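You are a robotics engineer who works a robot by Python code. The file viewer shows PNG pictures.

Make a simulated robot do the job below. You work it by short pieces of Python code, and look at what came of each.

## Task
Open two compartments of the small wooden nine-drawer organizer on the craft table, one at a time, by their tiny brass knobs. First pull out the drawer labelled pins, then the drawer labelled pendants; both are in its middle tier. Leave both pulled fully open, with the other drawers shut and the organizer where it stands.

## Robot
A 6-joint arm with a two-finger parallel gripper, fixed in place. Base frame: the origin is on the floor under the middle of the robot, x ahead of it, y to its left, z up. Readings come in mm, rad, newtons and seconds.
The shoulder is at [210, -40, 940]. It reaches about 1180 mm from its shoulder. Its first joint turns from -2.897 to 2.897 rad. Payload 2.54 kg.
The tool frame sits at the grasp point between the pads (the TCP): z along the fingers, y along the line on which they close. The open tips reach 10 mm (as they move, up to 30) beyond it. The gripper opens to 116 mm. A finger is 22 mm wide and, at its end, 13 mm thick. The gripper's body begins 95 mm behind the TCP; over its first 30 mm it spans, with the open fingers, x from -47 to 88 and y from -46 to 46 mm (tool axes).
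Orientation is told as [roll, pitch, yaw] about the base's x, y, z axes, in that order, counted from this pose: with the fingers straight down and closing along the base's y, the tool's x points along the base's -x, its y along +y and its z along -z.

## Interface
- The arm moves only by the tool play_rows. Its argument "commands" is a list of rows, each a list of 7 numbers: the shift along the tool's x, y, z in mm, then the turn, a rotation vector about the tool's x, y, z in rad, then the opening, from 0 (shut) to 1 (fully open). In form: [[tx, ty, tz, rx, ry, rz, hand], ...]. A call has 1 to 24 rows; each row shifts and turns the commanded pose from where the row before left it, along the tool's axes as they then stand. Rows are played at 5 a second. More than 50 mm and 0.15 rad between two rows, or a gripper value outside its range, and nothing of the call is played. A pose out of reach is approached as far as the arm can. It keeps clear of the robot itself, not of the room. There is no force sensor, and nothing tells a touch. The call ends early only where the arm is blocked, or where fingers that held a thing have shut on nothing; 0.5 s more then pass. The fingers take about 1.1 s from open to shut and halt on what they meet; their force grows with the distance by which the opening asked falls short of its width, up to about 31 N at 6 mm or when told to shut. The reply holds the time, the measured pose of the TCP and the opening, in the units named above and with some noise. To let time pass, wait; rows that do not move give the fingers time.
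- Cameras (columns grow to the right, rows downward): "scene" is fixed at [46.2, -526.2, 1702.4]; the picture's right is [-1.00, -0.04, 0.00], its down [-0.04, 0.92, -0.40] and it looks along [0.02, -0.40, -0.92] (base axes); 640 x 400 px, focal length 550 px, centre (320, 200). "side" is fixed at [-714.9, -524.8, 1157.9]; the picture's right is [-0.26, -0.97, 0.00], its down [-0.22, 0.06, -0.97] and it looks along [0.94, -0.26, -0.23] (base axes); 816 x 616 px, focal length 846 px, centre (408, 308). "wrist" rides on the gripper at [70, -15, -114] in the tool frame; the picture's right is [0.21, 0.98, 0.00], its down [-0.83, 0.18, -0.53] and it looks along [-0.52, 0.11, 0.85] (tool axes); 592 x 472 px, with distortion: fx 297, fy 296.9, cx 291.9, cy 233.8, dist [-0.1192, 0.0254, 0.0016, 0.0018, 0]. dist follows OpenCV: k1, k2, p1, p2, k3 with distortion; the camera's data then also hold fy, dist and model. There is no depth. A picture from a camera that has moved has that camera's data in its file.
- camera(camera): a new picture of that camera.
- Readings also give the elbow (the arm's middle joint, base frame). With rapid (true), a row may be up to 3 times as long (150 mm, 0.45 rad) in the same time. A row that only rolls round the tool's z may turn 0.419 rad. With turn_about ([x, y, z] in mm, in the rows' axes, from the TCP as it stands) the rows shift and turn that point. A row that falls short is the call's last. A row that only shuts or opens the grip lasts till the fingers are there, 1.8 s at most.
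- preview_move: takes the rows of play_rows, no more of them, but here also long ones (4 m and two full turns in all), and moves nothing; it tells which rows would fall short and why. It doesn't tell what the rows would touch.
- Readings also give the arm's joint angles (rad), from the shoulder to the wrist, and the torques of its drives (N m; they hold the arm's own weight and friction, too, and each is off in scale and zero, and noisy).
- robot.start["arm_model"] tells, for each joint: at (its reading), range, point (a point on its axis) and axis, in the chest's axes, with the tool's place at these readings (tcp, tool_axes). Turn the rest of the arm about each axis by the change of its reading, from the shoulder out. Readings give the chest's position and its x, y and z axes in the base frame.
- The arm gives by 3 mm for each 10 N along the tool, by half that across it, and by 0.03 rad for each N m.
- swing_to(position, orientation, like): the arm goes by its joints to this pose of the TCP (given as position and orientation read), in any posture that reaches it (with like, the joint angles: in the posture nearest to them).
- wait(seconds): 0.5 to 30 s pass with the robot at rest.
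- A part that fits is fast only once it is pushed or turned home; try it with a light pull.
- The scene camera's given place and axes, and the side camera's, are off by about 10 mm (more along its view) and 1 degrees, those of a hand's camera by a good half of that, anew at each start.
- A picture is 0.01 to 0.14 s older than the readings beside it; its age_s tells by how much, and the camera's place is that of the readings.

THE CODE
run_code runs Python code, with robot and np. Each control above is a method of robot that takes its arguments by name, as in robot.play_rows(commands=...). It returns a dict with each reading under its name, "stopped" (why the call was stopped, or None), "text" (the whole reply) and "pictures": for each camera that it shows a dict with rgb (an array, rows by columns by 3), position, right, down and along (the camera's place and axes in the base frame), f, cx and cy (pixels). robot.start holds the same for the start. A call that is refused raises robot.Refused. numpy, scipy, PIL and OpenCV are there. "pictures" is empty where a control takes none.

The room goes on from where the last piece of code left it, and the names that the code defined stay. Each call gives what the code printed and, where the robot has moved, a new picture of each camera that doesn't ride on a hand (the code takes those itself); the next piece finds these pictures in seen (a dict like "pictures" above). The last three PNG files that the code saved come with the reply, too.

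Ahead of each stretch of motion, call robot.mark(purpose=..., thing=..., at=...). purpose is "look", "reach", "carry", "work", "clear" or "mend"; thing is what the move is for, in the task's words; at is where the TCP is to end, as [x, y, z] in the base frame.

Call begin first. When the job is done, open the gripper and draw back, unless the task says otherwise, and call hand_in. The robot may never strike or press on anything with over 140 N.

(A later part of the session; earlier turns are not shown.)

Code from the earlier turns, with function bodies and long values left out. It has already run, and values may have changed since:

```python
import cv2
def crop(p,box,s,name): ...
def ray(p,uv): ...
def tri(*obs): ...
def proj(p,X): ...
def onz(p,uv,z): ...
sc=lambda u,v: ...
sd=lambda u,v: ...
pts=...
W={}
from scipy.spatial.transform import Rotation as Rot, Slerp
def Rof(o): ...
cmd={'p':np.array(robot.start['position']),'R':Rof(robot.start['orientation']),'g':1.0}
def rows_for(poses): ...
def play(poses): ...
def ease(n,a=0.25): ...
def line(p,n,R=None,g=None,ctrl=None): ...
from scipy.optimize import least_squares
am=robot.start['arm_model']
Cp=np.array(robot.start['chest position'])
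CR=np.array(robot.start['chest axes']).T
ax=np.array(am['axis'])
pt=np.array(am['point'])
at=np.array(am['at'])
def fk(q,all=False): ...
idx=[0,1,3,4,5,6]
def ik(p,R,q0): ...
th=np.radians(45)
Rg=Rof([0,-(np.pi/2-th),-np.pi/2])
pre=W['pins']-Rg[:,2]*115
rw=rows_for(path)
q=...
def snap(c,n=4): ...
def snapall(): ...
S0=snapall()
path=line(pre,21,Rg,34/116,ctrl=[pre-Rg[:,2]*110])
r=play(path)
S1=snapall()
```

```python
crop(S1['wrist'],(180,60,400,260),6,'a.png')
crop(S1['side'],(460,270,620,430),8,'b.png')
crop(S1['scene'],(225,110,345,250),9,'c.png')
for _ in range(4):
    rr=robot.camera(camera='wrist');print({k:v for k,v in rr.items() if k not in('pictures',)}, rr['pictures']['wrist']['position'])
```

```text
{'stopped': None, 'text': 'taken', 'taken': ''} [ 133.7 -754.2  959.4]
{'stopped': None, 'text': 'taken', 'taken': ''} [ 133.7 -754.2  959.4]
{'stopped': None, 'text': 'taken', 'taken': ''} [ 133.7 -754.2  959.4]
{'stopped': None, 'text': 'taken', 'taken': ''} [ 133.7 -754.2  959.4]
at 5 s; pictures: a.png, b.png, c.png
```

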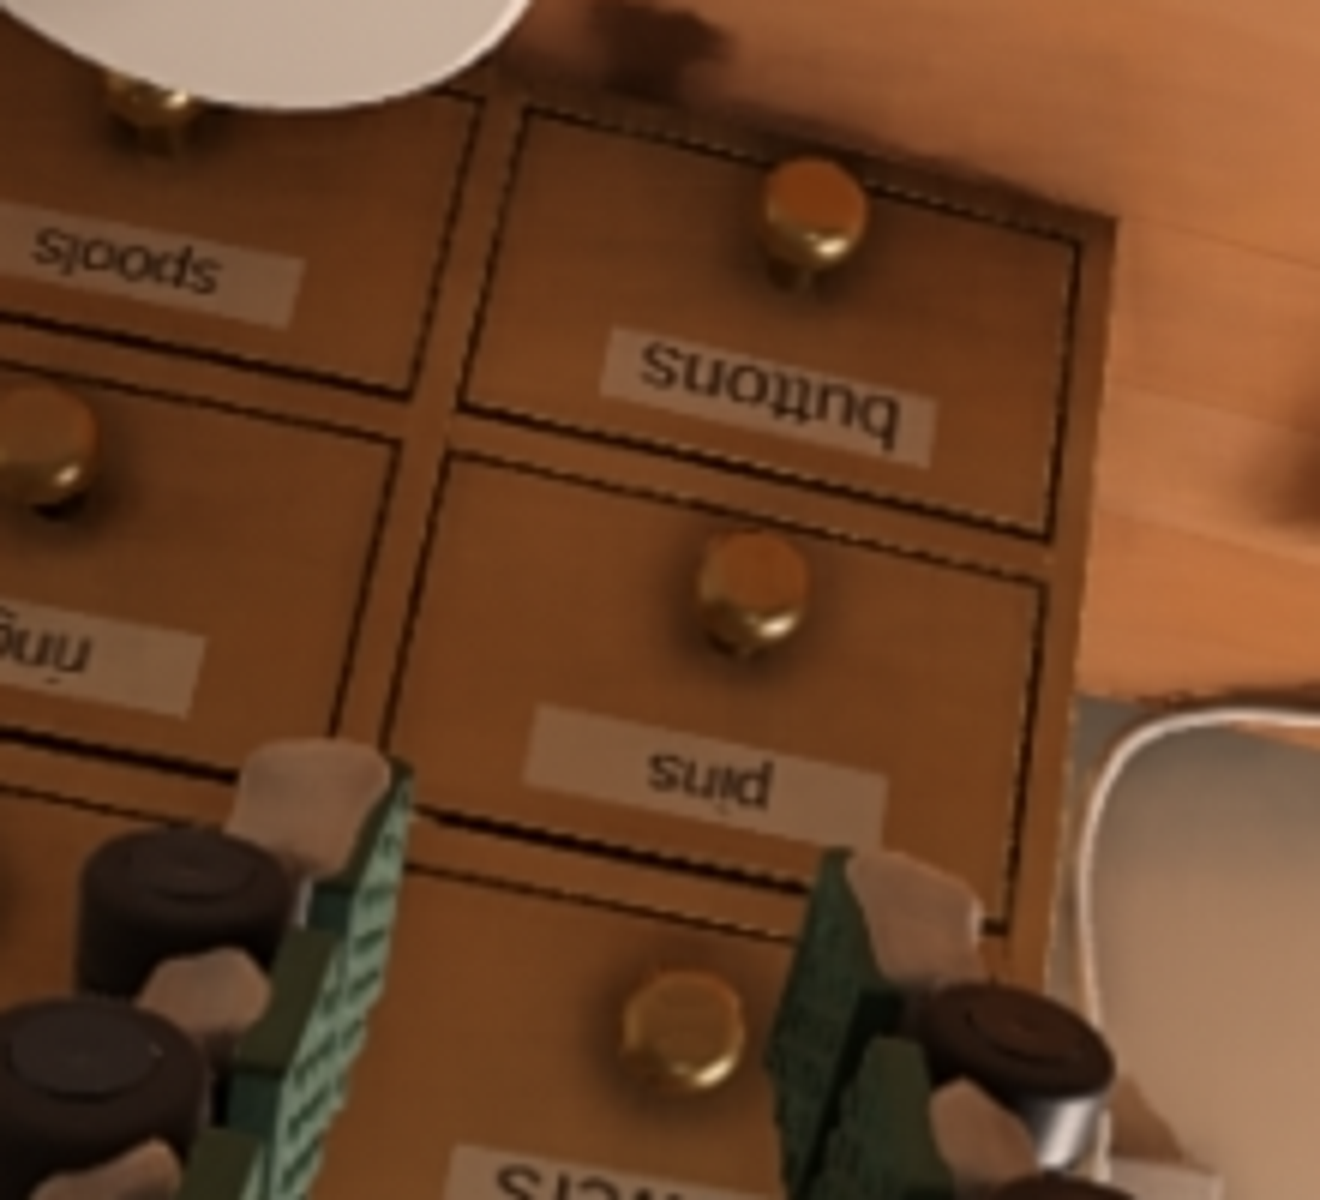

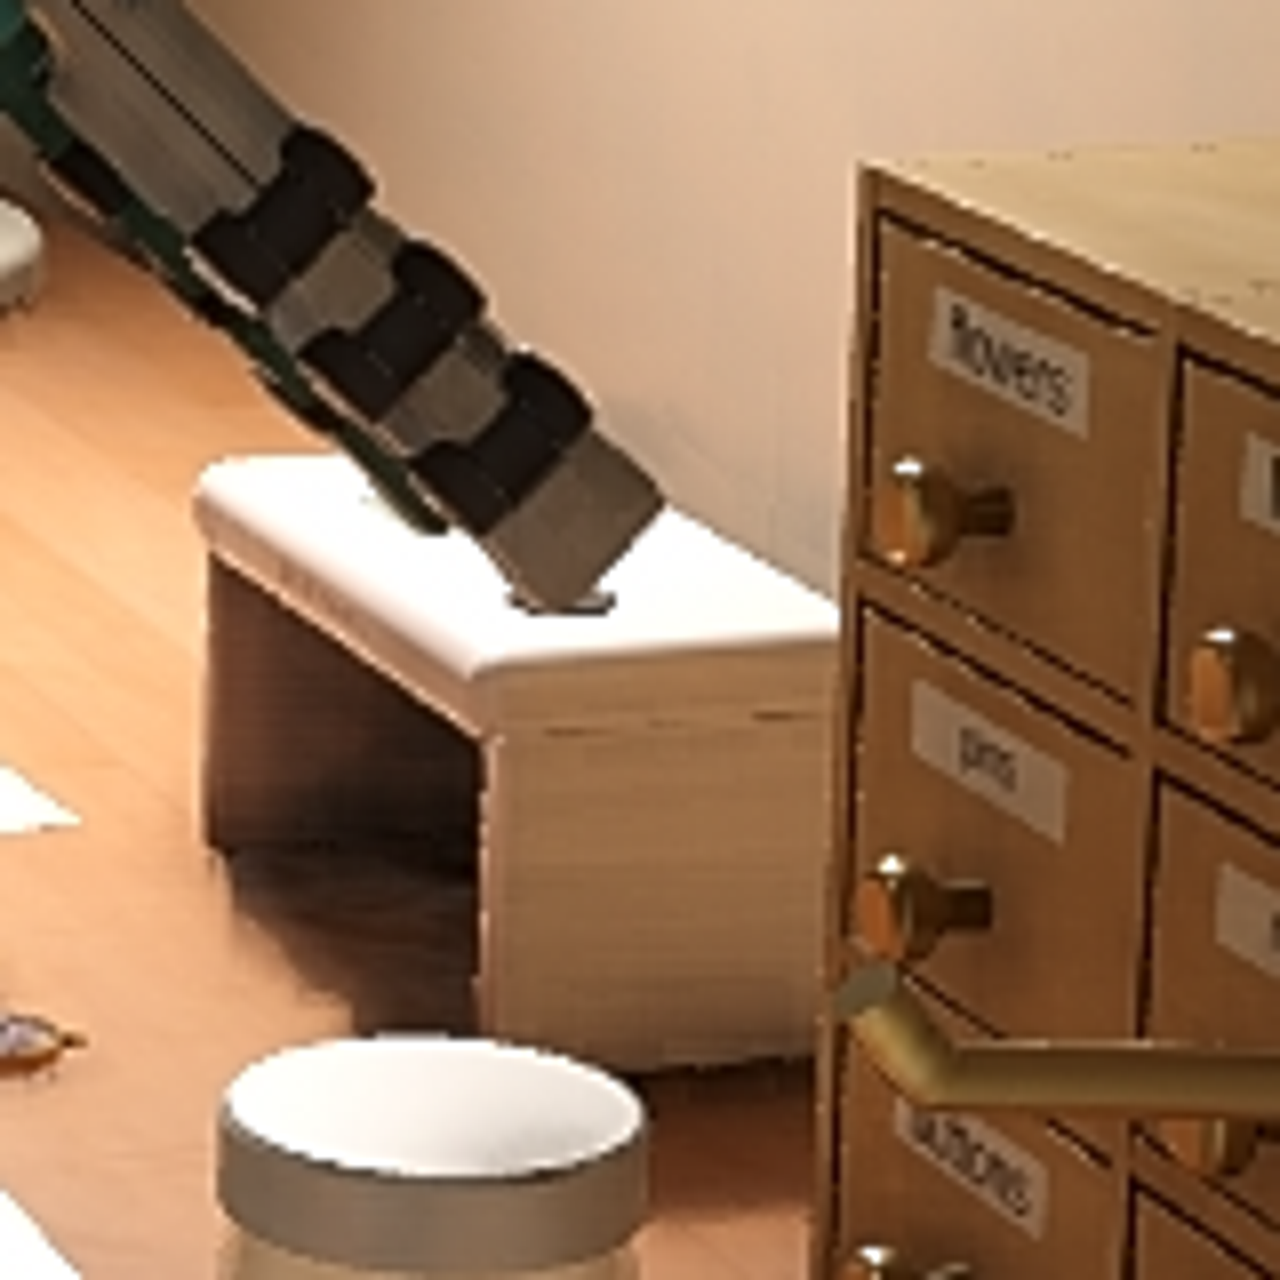

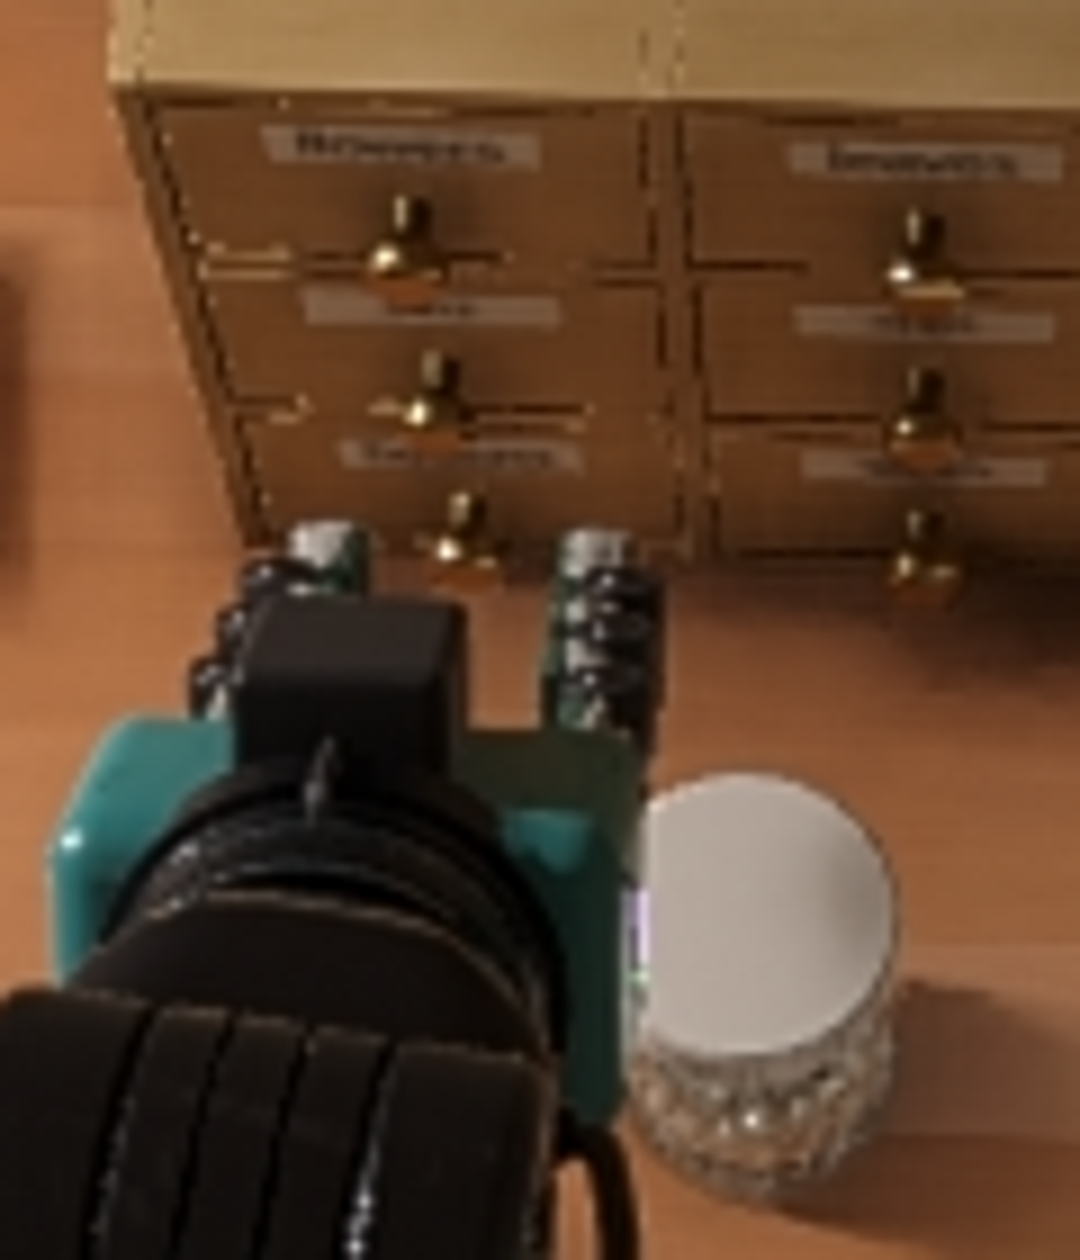

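```python
w2=lambda u,v:(u/2,v/2); w6=lambda u,v:(180+u/6,60+v/6); s8=lambda u,v:(460+u/8,270+v/8); c9=lambda u,v:(225+u/9,110+v/9); s4=lambda u,v:(u/4,v/4)
ST={0:(np.array(robot.start['position']),Rof(robot.start['orientation']),116,S0),1:(np.array(r['position']),Rof(r['orientation']),34,S1)}
for s in ST: print('cam in tool',ST[s][1].T@(ST[s][3]['wrist']['position']-ST[s][0]))
OBS=[]
def ob(c,s,key,uv,sig=.6): OBS.append((c,s,key,np.array(uv,float),sig))
# ('c',col(+1=pins side),row(+1 top),sx,sz)
for key,uv in [((1,0,-1,-1),w6(449,455)),((1,0,1,-1),w6(1046,584)),((1,0,1,1),w6(1009,933)),((1,-1,-1,-1),w6(526,109)),((1,-1,1,-1),w6(1079,240)),((1,-1,-1,1),w6(461,406)),((1,-1,1,1),w6(1050,536)),
 ((0,0,1,-1),w6(398,443)),((0,-1,1,1),w6(410,395)),((0,-1,1,-1),w6(480,99)),((0,0,-1,-1),w2(289,228)),((0,0,-1,1),w2(250,345)),((0,-1,-1,-1),w2(331,115)),((0,-1,-1,1),w2(294,213)),
 ((-1,-1,-1,-1),w2(131,82)),((-1,-1,1,-1),w2(315,112)),((-1,-1,-1,1),w2(86,179)),((-1,-1,1,1),w2(276,210)),((-1,0,-1,-1),w2(79,192)),((-1,0,1,-1),w2(271,224)),((-1,0,-1,1),w2(29,304)),((-1,0,1,1),w2(231,341)),
 ((-1,1,-1,-1),w2(21,320)),((-1,1,1,-1),w2(225,357)),((-1,1,1,1),w2(184,491)),((0,1,-1,-1),w2(243,361)),((0,1,-1,1),w2(203,495))]: ob('wrist',1,('c',)+key,uv)
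for key,uv in [((1,1,1,1),s8(880,214)),((1,1,-1,1),s8(1158,335)),((0,1,1,1),s8(1182,350)),((1,0,1,1),s8(863,603)),((1,0,-1,1),s8(1134,757)),((0,0,1,1),s8(1158,775)),((0,-1,1,1),s8(1135,1180)),
 ((-1,1,1,1),sd(433,260)),((-1,1,-1,1),sd(640,353)),((0,1,-1,1),sd(417,252)),((-1,0,-1,1),sd(617,606)),((-1,1,-1,-1),sd(620,574)),((-1,-1,-1,1),sd(597,851)),((-1,0,-1,-1),sd(599,820))]: ob('side',1,('c',)+key,uv)
for key,uv in [((1,1,1,1),sc(100,158)),((0,1,1,1),sc(457,168)),((0,1,-1,1),sc(783,177)),((-1,1,-1,1),sc(1141,187)),((-1,-1,-1,-1),sc(1060,473)),((1,-1,1,-1),sc(179,449))]: ob('scene',1,('c',)+key,uv,.8)
for k,(cx_,rz) in dict(flowers=(1,1),leaves=(0,1),tags=(-1,1),pins=(1,0),pend=(-1,0),buttons=(1,-1),spools=(0,-1),pots=(-1,-1)).items():
    ob('scene',1,('k',cx_,rz),pts[k][0]);ob('side',1,('k',cx_,rz),pts[k][1])
for key,uv in [((1,0),w6(753,588)),((1,-1),w6(815,214)),((1,1),w6(684,1031)),((0,0),w2(373,269)),((0,1),w2(331,415)),((-1,1),w2(84,369)),((-1,0),w2(140,227)),((-1,-1),w2(196,105))]: ob('wrist',1,('k',)+key,uv)
for k,key in dict(TL=(1,1),TR=(-1,1),BL=(1,-1),BR=(-1,-1)).items():
    ob('scene',1,('o',)+key,pts[k][0],.8);ob('side',1,('o',)+key,pts[k][1],.8)
ob('wrist',1,('o',1,-1),w6(1117,217),.8)
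# finger hubs ('h',side,i)
for i,uv in enumerate([(987,869),(987,718),(985,565)]): ob('side',0,('h',-1,i),s4(*uv),1)
for key,uv in [((-1,0),(172,420)),((-1,1),(82,497)),((1,0),(908,553)),((1,1),(972,647)),((1,2),(1065,785))]: ob('wrist',0,('h',)+key,w2(*uv),1.2)
for key,uv in [((-1,0),w6(186,868)),((-1,1),w6(84,1052)),((-1,2),w2(334,565)),((1,0),w6(1024,1028)),((1,1),w2(725,534)),((1,2),w2(759,637))]: ob('wrist',1,('h',)+key,uv,1)
# tip corners ('t',side,xsign,yoff)
ob('wrist',1,('t',-1,1,0),w6(412,765),1.2);ob('wrist',1,('t',1,1,0),w6(826,848),1.2);ob('wrist',1,('t',1,-1,0),w6(768,1045),1.5)
ob('side',1,('t',-1,-1,8),s8(668,500),1);ob('side',1,('t',-1,1,8),s8(555,625),1.2)
ob('scene',1,('t',1,-1,7),c9(330,521),.8);ob('scene',1,('t',-1,-1,7),c9(598,530),.8)
names=['ox','oy','oz','yaw','px','pz','w','h','ky','kz','Wo','Ho','hx','hd','h0','h1','h2','sh','tx','tz']
x0=np.r_[55,-980,856,0,94,60,43,27,14,-8,144,93,12,11,8,-10,-30,-18,10.5,29,np.zeros(18)]
def camfix(p,c,x):
    i=20+6*['scene','side','wrist'].index(c);A=np.c_[p['right'],p['down'],p['along']]
    B=A@Rot.from_rotvec(x[i+3:i+6]).as_matrix();q=dict(p);q['position']=p['position']+A@x[i:i+3];q['right'],q['down'],q['along']=B.T;return q
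def point(key,s,x):
    d=dict(zip(names,x));O=x[:3];Rz=Rot.from_euler('z',d['yaw']).as_matrix();p,R,g,_=ST[s];t=key[0]
    if t=='c':return O+Rz@[key[1]*d['px']+key[3]*d['w'],0,key[2]*d['pz']+key[4]*d['h']]
    if t=='k':return O+Rz@[key[1]*d['px'],d['ky'],key[2]*d['pz']+d['kz']]
    if t=='o':return O+Rz@[key[1]*d['Wo'],0,key[2]*d['Ho']]
    sh=d['sh'] if g>100 else 0
    if t=='h':return p+R@[d['hx'],key[1]*(g/2+d['hd']),d['h%d'%key[2]]+sh]
    if t=='t':return p+R@[key[2]*d['tx'],key[1]*(g/2+key[3]),d['tz']+sh]
def res(x):
    o=[(proj(camfix(ST[s][3][c],c,x),point(k,s,x))-uv)/sg for c,s,k,uv,sg in OBS]
    sg=np.r_[[7,7,12,.012,.012,.012]*2,[3.5,3.5,6,.007,.007,.007]];d=dict(zip(names,x))
    return np.r_[np.concatenate(o),x[20:]/sg,(d['tz']+d['sh']-10)/1,(d['tz']-29.5)/1,(d['tx']-10.5)/.7]
def fit():
    global X,D
    s=least_squares(res,x0,loss='soft_l1',x_scale='jac');X=s.x;D=dict(zip(names,X));sd_=np.sqrt(np.diag(np.linalg.inv(s.jac.T@s.jac)))
    print({n:(round(v,3),round(e,3)) for n,v,e in zip(names,X.tolist(),sd_.tolist())});print(X[20:].reshape(3,6)*[1,1,1,57.3,57.3,57.3],'rms',np.sqrt(np.mean(s.fun**2)))
    for o,e in zip(OBS,s.fun[:2*len(OBS)].reshape(-1,2)):
        if np.abs(e).max()>2:print(o[:3],e)
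    print('pins',point(('k',1,0),1,X),'pend',point(('k',-1,0),1,X))
fit()
F=lambda S,c:camfix(S[c],c,X)
for k in ('jarlid','posttop','hooktip','graybowl','bluebowl'):print(k,tri((F(S0,'scene'),pts[k][0]),(F(S0,'side'),pts[k][1])))
```

```text
cam in tool [  69.   -14.8 -112.2]
cam in tool [  68.95  -15.44 -112.43]
{'ox': (70.161, 0.596), 'oy': (-984.282, 1.267), 'oz': (846.405, 1.019), 'yaw': (-0.0, 0.004), 'px': (95.745, 0.548), 'pz': (61.693, 0.339), 'w': (44.033, 0.268), 'h': (27.055, 0.182), 'ky': (13.344, 0.278), 'kz': (-8.574, 0.223), 'Wo': (145.668, 0.951), 'Ho': (94.732, 0.636), 'hx': (11.194, 0.922), 'hd': (13.52, 0.462), 'h0': (3.862, 1.789), 'h1': (-20.485, 1.642), 'h2': (-45.235, 1.485), 'sh': (-20.293, 0.523), 'tx': (10.46, 0.391), 'tz': (29.825, 0.806)}
[[-7.05 -0.25 -0.19 -0.36 -0.66  0.41]
 [ 1.02  6.75 -3.02  0.36  0.07 -0.04]
 [ 7.25 -4.39  5.5   0.21 -0.35 -0.14]] rms 0.7113005948798922
('side', 1, ('o', -1, 1)) [2.76 0.74]
('wrist', 0, ('h', -1, 1)) [-3.75 -1.2 ]
('wrist', 0, ('h', 1, 2)) [-2.83  0.05]
('wrist', 1, ('h', -1, 2)) [2.42 1.52]
pins [ 165.91 -970.95  837.83] pend [ -25.58 -970.92  837.83]
jarlid (array([ 100.81, -869.83,  839.03]), [0.8, 0.8])
posttop (array([-123.63, -894.17,  940.24]), [0.2, 0.2])
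hooktip (array([-122.35, -822.61,  931.84]), [0.5, 0.5])
graybowl (array([ 114.98, -754.35,  792.92]), [0.4, 0.4])
bluebowl (array([  10.46, -764.67,  792.42]), [0.3, 0.3])
at 5 s; pictures: none, as the robot has not moved
```

```python
def grip_pose(col): 
    k=point(('k',col,0),1,X);return np.array([k[0],D['oy']+3.0,k[2]])-Rg@[-10.5,0,30]
G=grip_pose(1);print(G)
robot.mark(purpose='reach',thing='brass knob of the drawer labelled pins',at=[float(x) for x in G])
r=play(line(G-Rg[:,2]*22,6))
S2=snapall();ST[2]=(np.array(r['position']),Rof(r['orientation']),r['finger_gap'],S2)
crop(S2['wrist'],(0,0,592,472),2,'c.png')
crop(S2['side'],(460,310,620,470),8,'b.png')
crop(S2['scene'],(225,110,345,250),9,'a.png')
print('pred knob wrist x2',2*proj(F(S2,'wrist'),point(('k',1,0),1,X)),'tip side',(proj(F(S2,'side'),point(('t',-1,-1,8),2,X))-[460,310])*8)
```

```text
[ 165.91 -952.64  851.62]
stopped None t 6.8 pos [165.3, -933.5, 865.9] err [-0.61  3.59 -1.28] ori [0.0, -0.785, -1.568] gap 34.0 
 q [1.634, 0.733, 0.0, 2.187, 0.065, 0.787, -0.091] tau [-0.42, -25.07, 0.16, -17.25, -0.07, -1.29, 0.25]
pred knob wrist x2 [559.6  413.61] tip side [925.99 553.2 ]
at 7 s; pictures: scene, side, c.png, b.png, a.png
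```

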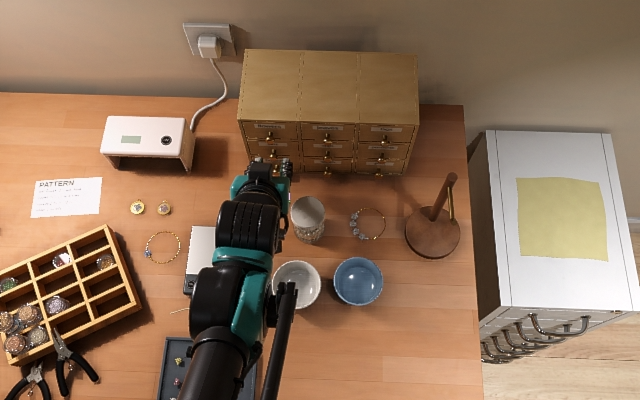

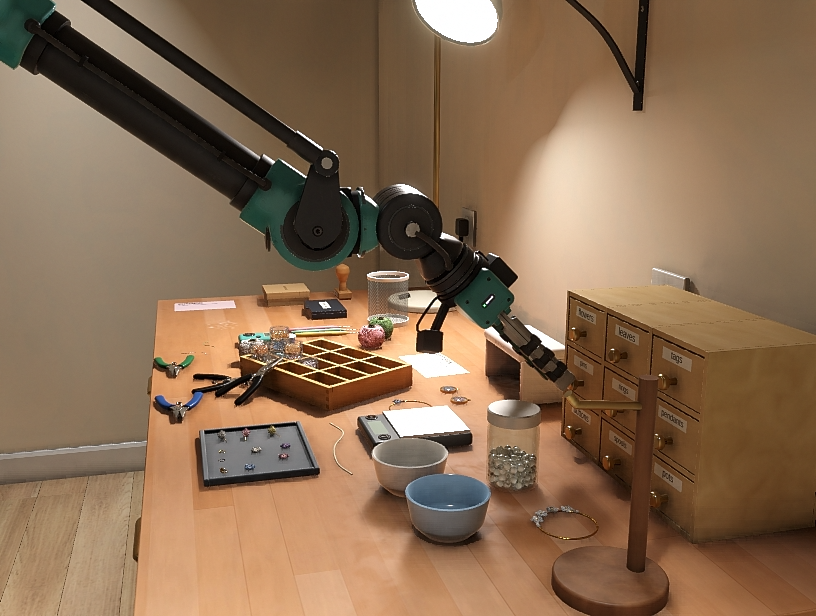

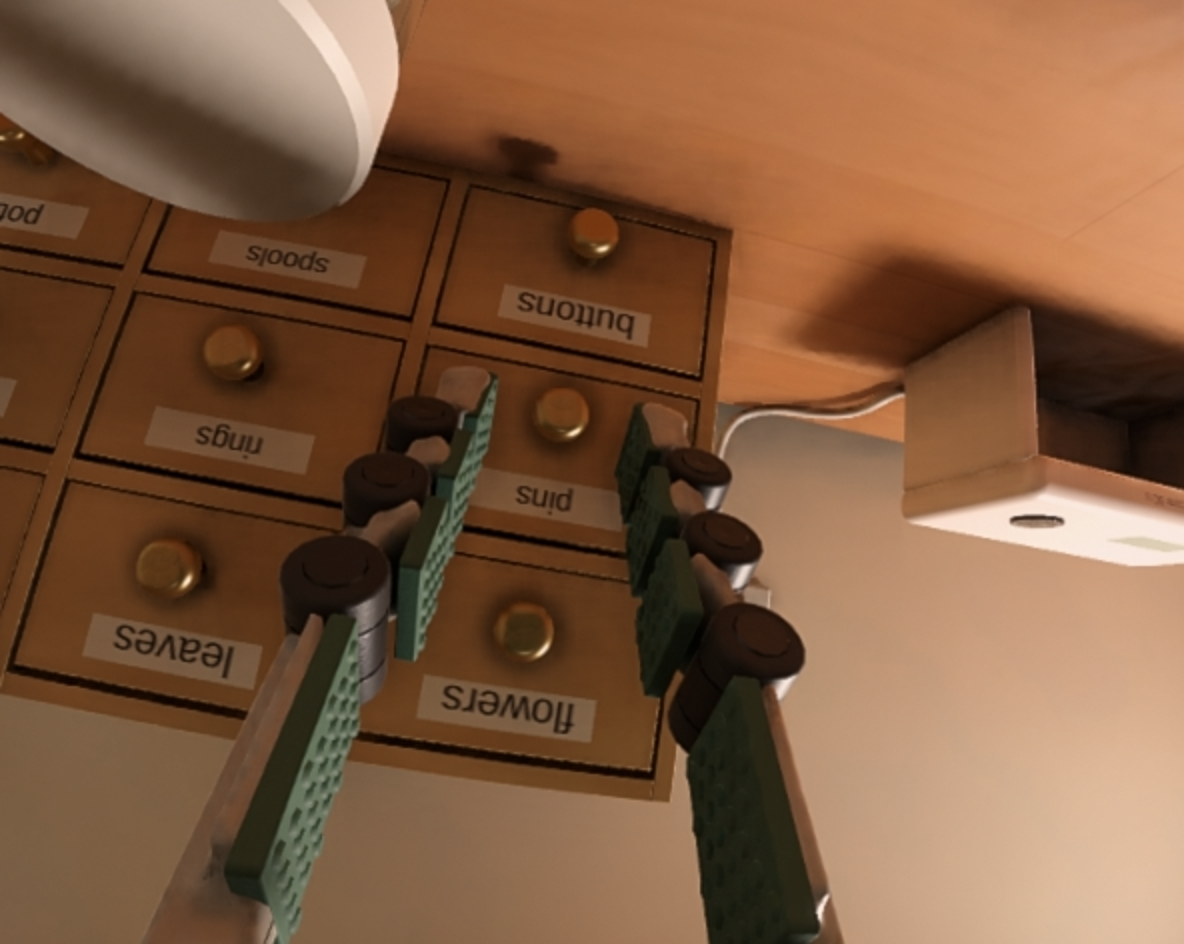

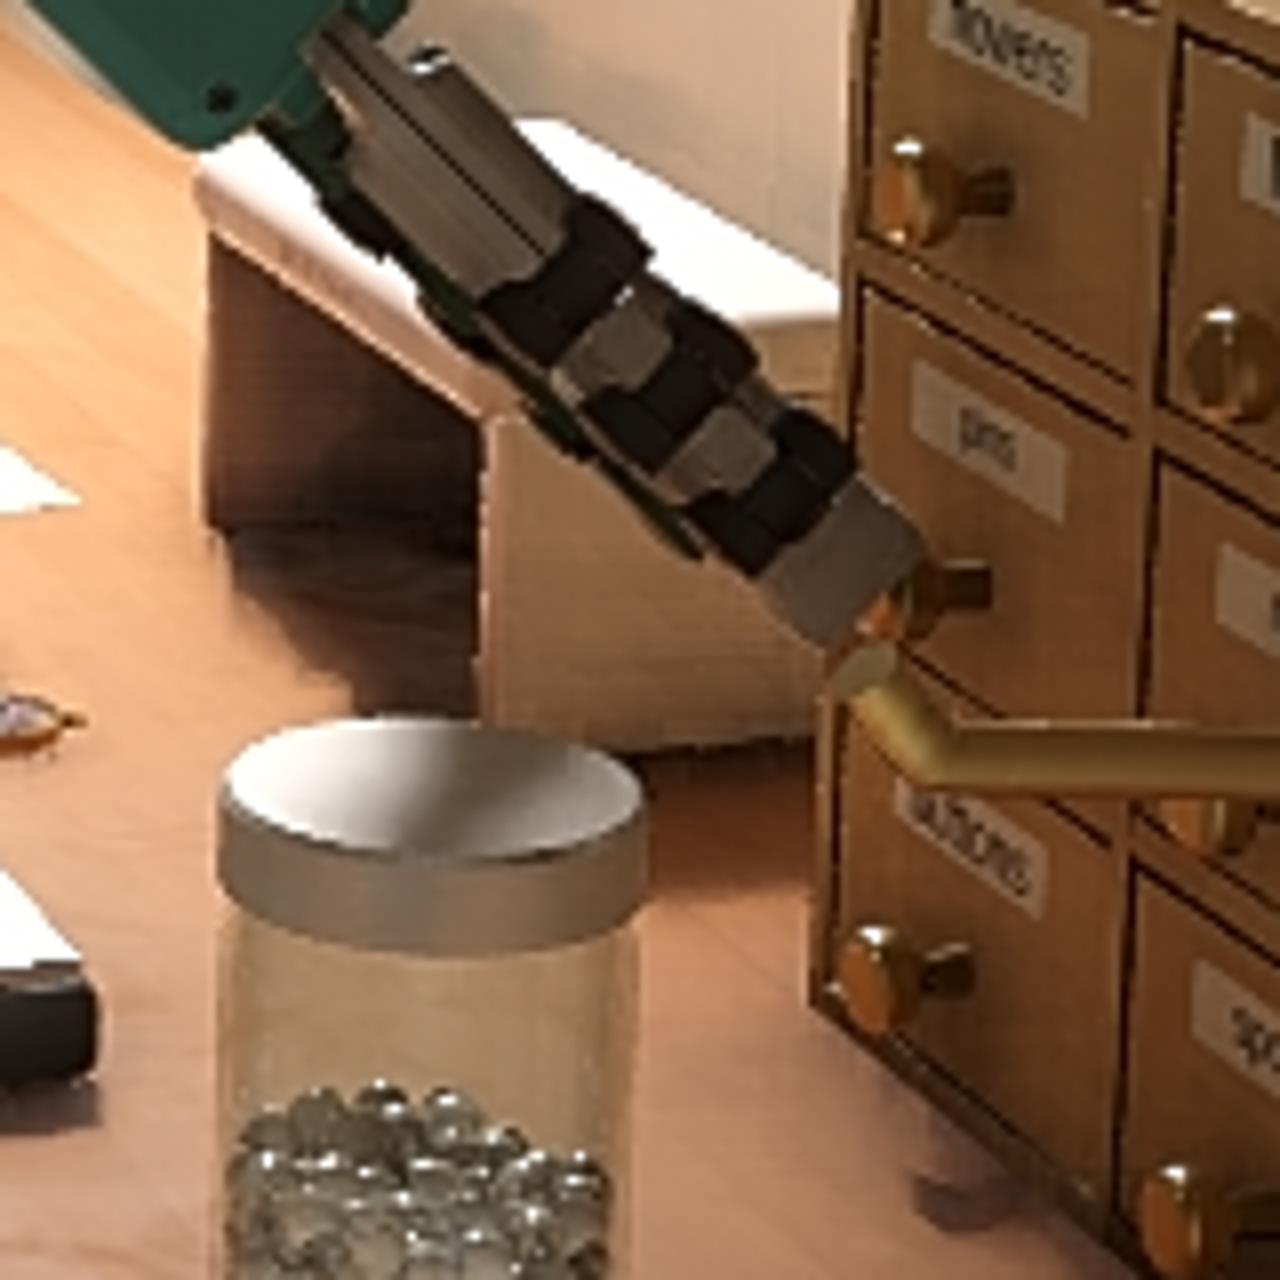

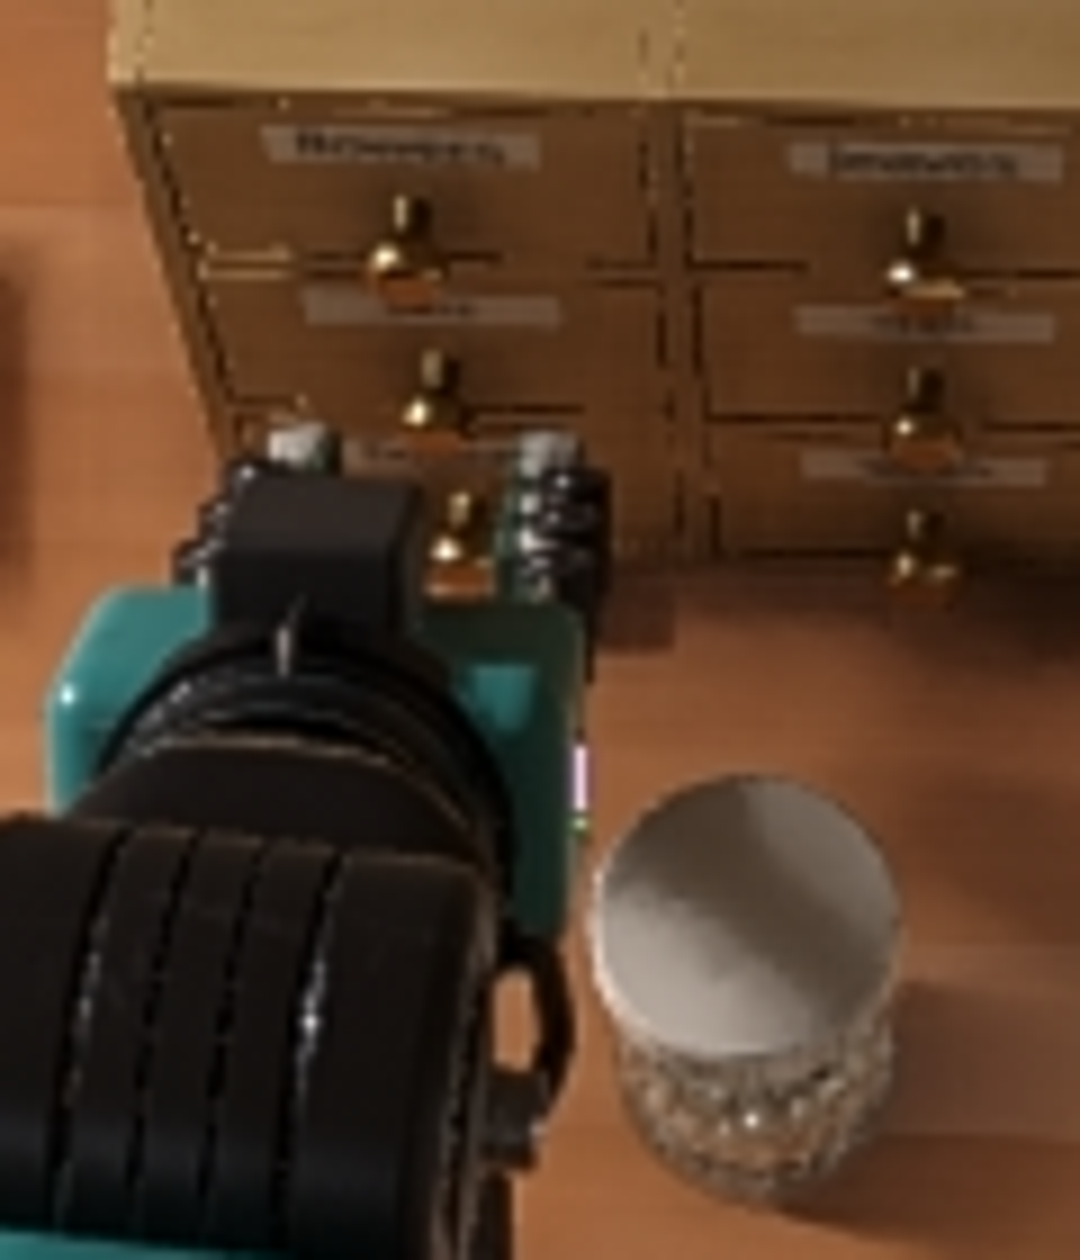

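```python
for key,uv in [((1,0),(561.5,414.5)),((1,-1),(593.5,235)),((1,1),(524,632)),((0,0),(233,353)),((0,1),(168,569))]: ob('wrist',2,('k',)+key,w2(*uv))
for key,uv in [((1,-1,-1,-1),(470,185)),((1,-1,1,-1),(716,241)),((1,-1,1,1),(700,378)),((1,-1,-1,1),(433,324)),((1,0,-1,-1),(428,346)),((1,0,1,-1),(697,400)),((0,-1,1,-1),(449,181)),((0,-1,1,1),(410,319)),((0,-1,-1,1),(145,271)),((0,0,-1,-1),(135,291)),((0,0,1,-1),(405,341)),((0,0,-1,1),(77,453)),((0,1,-1,-1),(68,478)),((0,1,-1,1),(11,669)),((1,1,1,1),(653,776)),((-1,0,1,-1),(113,287)),((-1,0,1,1),(53,449))]: ob('wrist',2,('c',)+key,w2(*uv))
ob('side',2,('t',-1,-1,8),(460+929/8,310+543/8),1);ob('scene',2,('t',1,-1,7),c9(303,424),.8);ob('scene',2,('t',-1,-1,7),c9(548,433),.8)
fit()
jl,e=tri((F(S0,'scene'),c9(746,915)),(F(S0,'side'),s8(432,1108)));print('jar',jl,e)
for z in (jl[2]-3,jl[2]-1.5,jl[2]):
    e=[onz(F(S1,'wrist'),w2(*uv),z) for uv in [(300,20),(315,72),(360,123),(410,148),(460,156),(510,142)]]+[onz(F(S2,'wrist'),w2(*uv),z) for uv in [(0,113),(80,168),(170,205),(260,220),(330,208)]]+[onz(F(S2,'scene'),c9(*uv),z) for uv in [(592,915),(900,915),(746,773),(746,1057)]]
    e=np.array(e)[:,:2];s=least_squares(lambda x:np.linalg.norm(e-x[:2],axis=1)-x[2],[100,-870,27]);jx,jy,jr=s.x
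    side=D['ox']+D['px']-D['w']+.5
    print(z,s.x,s.fun,'overlap',jx+jr-side,'travel to touch',jy-np.sqrt(max(0,jr**2-(side-jx)**2))-D['oy'])
zt=D['oz']+D['Ho'];print('back',onz(F(S0,'scene'),(244,49),zt),onz(F(S0,'scene'),(417,54),zt))
```

```text
{'ox': (70.633, 0.418), 'oy': (-984.773, 0.843), 'oz': (846.327, 0.797), 'yaw': (0.003, 0.003), 'px': (95.964, 0.261), 'pz': (61.775, 0.162), 'w': (44.144, 0.139), 'h': (27.075, 0.1), 'ky': (13.345, 0.235), 'kz': (-8.57, 0.174), 'Wo': (145.899, 0.622), 'Ho': (94.949, 0.485), 'hx': (11.693, 0.824), 'hd': (13.602, 0.47), 'h0': (3.717, 1.679), 'h1': (-20.581, 1.547), 'h2': (-45.352, 1.376), 'sh': (-20.437, 0.518), 'tx': (10.726, 0.393), 'tz': (29.783, 0.81)}
[[-5.75 -0.64 -1.05 -0.36 -0.75  0.24]
 [ 3.12  6.78 -5.19  0.36 -0.08 -0.11]
 [ 6.77 -5.15  4.87  0.01 -0.1  -0.19]] rms 0.7389982406362787
('side', 1, ('o', -1, 1)) [2.78 0.69]
('wrist', 0, ('h', -1, 0)) [-2.11 -1.21]
('wrist', 0, ('h', -1, 1)) [-3.72 -0.84]
('wrist', 0, ('h', 1, 2)) [-3.37 -0.07]
('wrist', 1, ('h', -1, 2)) [3.18 1.73]
('wrist', 2, ('c', 0, 1, -1, 1)) [-0.52 -2.23]
pins [ 166.56 -971.15  837.76] pend [ -25.37 -971.71  837.76]
jar [  99.94 -868.88  838.49] [0.1, 0.1]
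835.4903364015466 [  98.67 -872.22   29.7 ] [-1.29 -1.4  -0.57 -0.6  -0.52 -0.4   2.03  3.43  2.09  0.15 -0.3   0.98 -2.02 -2.38  0.83] overlap 5.423853528704001 travel to touch 95.4377066772646
836.9903364015466 [  99.37 -870.75   29.13] [-0.91 -1.03 -0.27 -0.38 -0.39 -0.35  0.85  2.29  1.23 -0.21 -0.15  0.64 -0.73 -1.06  0.49] overlap 5.552792522346778 travel to touch 96.91112015577767
838.4903364015466 [ 100.06 -869.29   28.56] [-0.56 -0.68  0.01 -0.18 -0.26 -0.29 -0.36  1.13  0.37 -0.54  0.03  0.34  0.57  0.27  0.17] overlap 5.66989183303653 travel to touch 98.40030294763642
back [  219.5  -1122.6    941.28] [  -74.85 -1122.41   941.28]
at 7 s; pictures: none, as the robot has not moved
```

```python
G=grip_pose(1)+[0,.3,0];print(G)
cmd['p']=np.array(r['position'])
robot.mark(purpose='reach',thing='brass knob of the drawer labelled pins',at=[float(x) for x in G])
r=play(line(G,4)+[(G,Rg,9/116)])
S3=snapall();ST[3]=(np.array(r['position']),Rof(r['orientation']),r['finger_gap'],S3)
crop(S3['wrist'],(180,120,400,320),5,'c.png')
crop(S3['side'],(460,310,620,470),6,'b.png')
crop(S3['scene'],(225,110,345,250),7,'a.png')
```

```text
[ 166.56 -952.83  851.55]
stopped None t 8.9 pos [165.8, -954.5, 852.6] err [-0.76 -1.67  1.05] ori [-0.002, -0.781, -1.569] gap 15.8 
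 q [1.63, 0.789, 0.0, 2.176, 0.059, 0.787, -0.086] tau [-0.84, -26.33, 0.53, -16.95, 0.06, -1.32, 0.12]
at 9 s; pictures: scene, side, c.png, b.png, a.png
```

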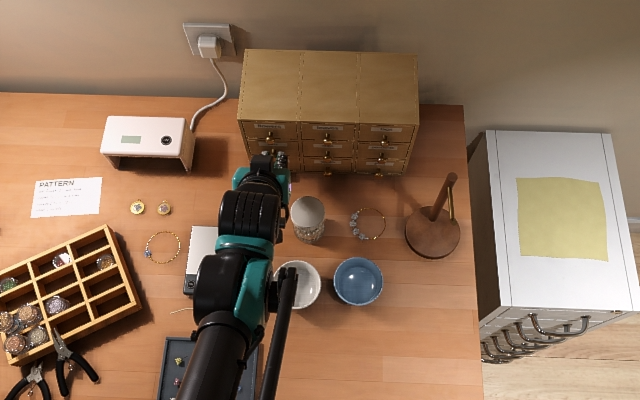

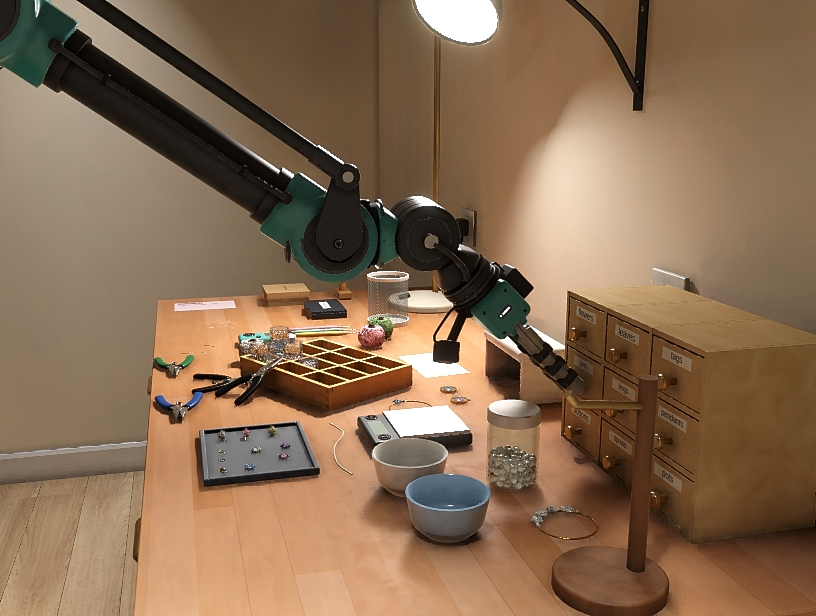

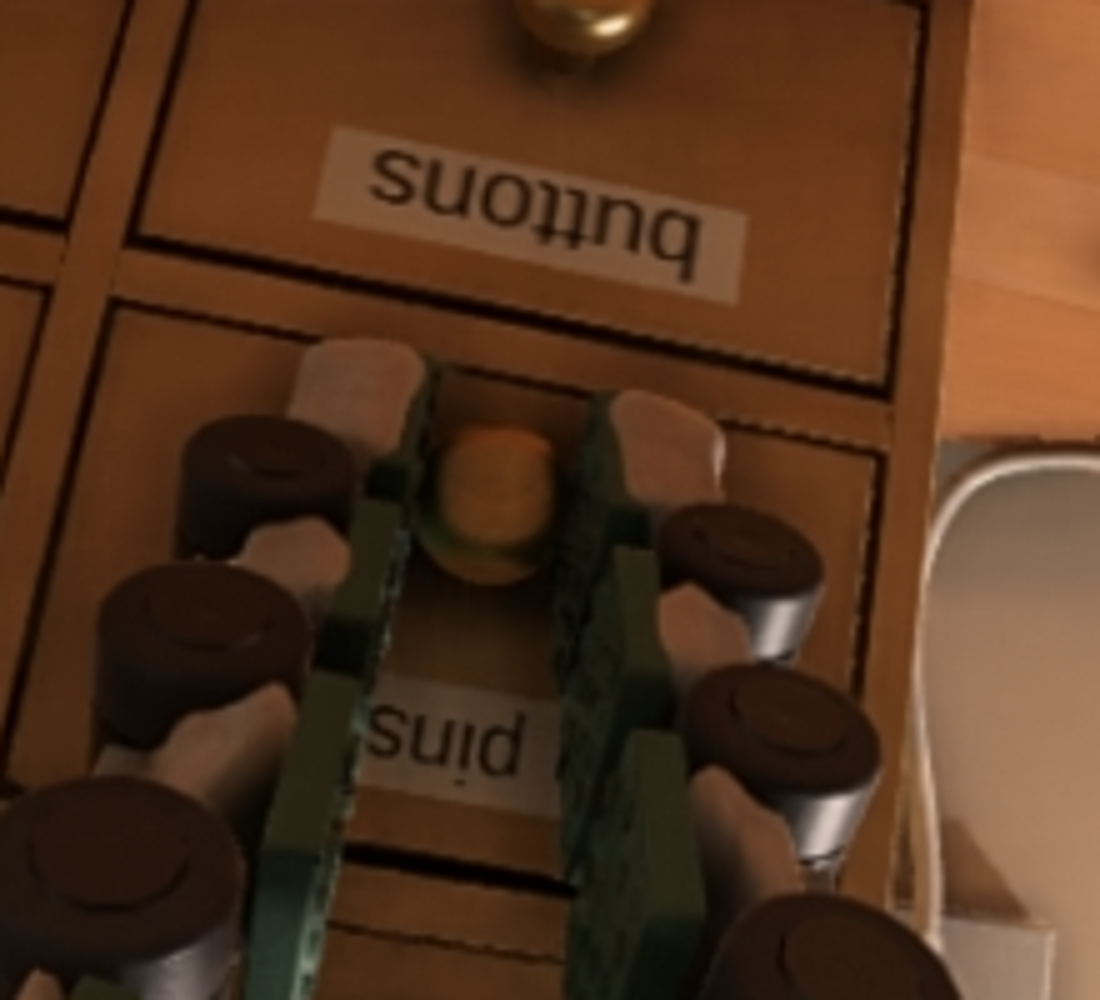

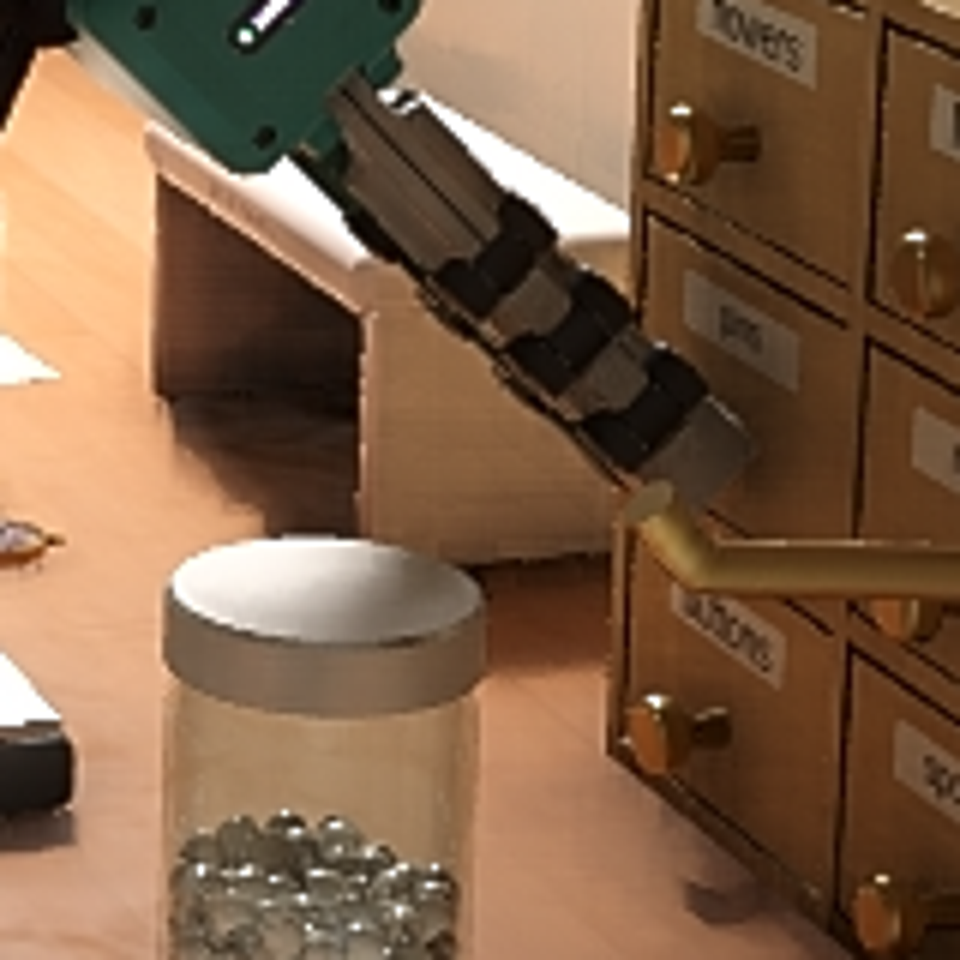

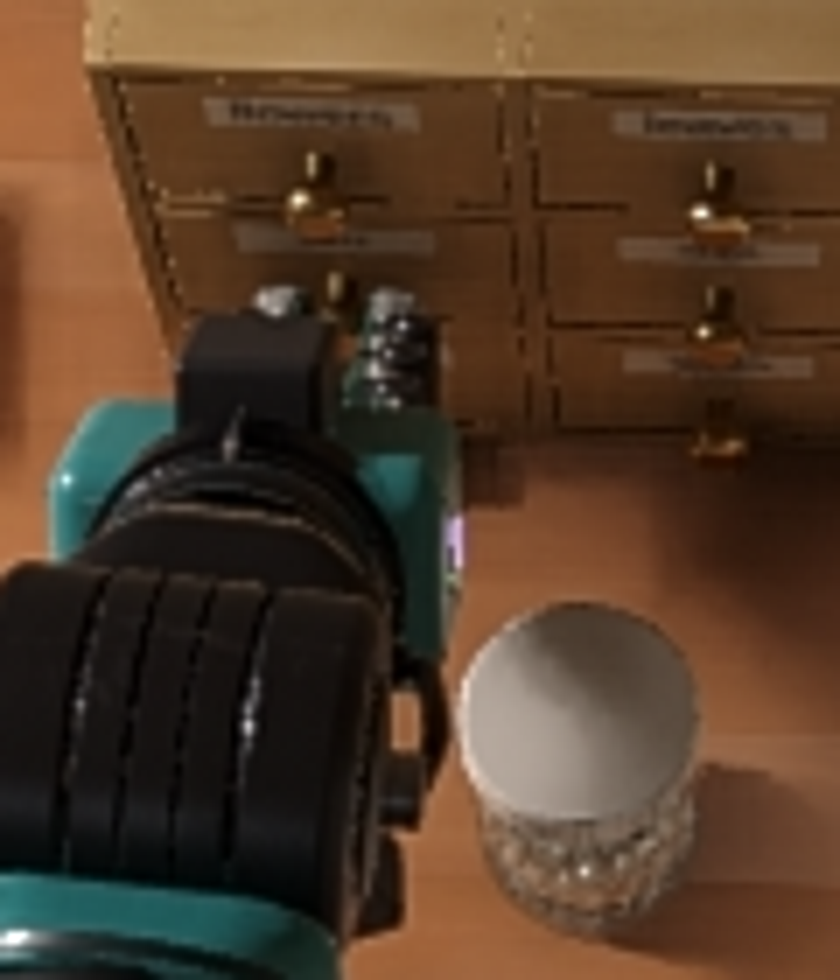

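```python
def shift(a,b,box):
    def pre_(p):
        g=np.log(cv2.cvtColor(p['rgb'],cv2.COLOR_RGB2GRAY).astype(np.float32)+10);return cv2.GaussianBlur(g,(0,0),.9)-cv2.GaussianBlur(g,(0,0),4)
    A,B=pre_(a),pre_(b);x0_,y0_,x1,y1=box;T=A[y0_:y1,x0_:x1]
    m=cv2.matchTemplate(B[y0_-12:y1+12,x0_-12:x1+12],T,cv2.TM_CCOEFF_NORMED);_,v,_,l=cv2.minMaxLoc(m)
    w=np.array([[1,0,x0_-12+l[0]],[0,1,y0_-12+l[1]]],np.float32)
    try:v,w=cv2.findTransformECC(T,B,w,cv2.MOTION_TRANSLATION,(3,50,1e-5),None,1)
    except Exception:pass
    return np.array([w[0,2]-x0_,w[1,2]-y0_,v])
def status(S):
    o=dict(case_leaves=shift(S0['side'],S['side'],(606,318,644,350)),case_tags=shift(S0['side'],S['side'],(658,340,708,378)),case_flow=shift(S0['side'],S['side'],(566,288,604,326)),case_scene=shift(S0['scene'],S['scene'],(234,44,424,134)),jar=shift(S0['side'],S['side'],(486,445,540,492)))
    print(o);return o
u=np.array([-0.001,1,0]);C0=cmd['p'].copy();M0=np.array(r['position'])
robot.mark(purpose='work',thing='drawer labelled pins',at=[float(x) for x in M0+u*95])
r=play(line(C0+u*75,9))
S4=snapall();status(S4);print('moved',np.array(r['position'])-M0)
crop(S4['wrist'],(0,0,592,472),2,'c.png')
crop(S4['side'],(430,310,650,500),5,'b.png')
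crop(S4['scene'],(225,110,345,250),7,'a.png')
```

```text
stopped None t 11.1 pos [167.2, -880.4, 852.9] err [ 0.72 -2.57  1.35] ori [-0.004, -0.781, -1.569] gap 15.8 
 q [1.635, 0.66, 0.0, 2.3, 0.063, 0.789, -0.091] tau [-1.42, -24.81, 0.03, -15.65, 0.2, -1.31, 0.12]
{'case_leaves': array([-0.05, -0.04,  0.99]), 'case_tags': array([-0.05,  0.08,  0.96]), 'case_flow': array([ 0.02, -0.05,  0.99]), 'case_scene': array([-0.11, -0.01,  0.98]), 'jar': array([-0.11, -0.07,  0.84])}
moved [ 1.4 74.1  0.3]
at 11 s; pictures: scene, side, c.png, b.png, a.png
```

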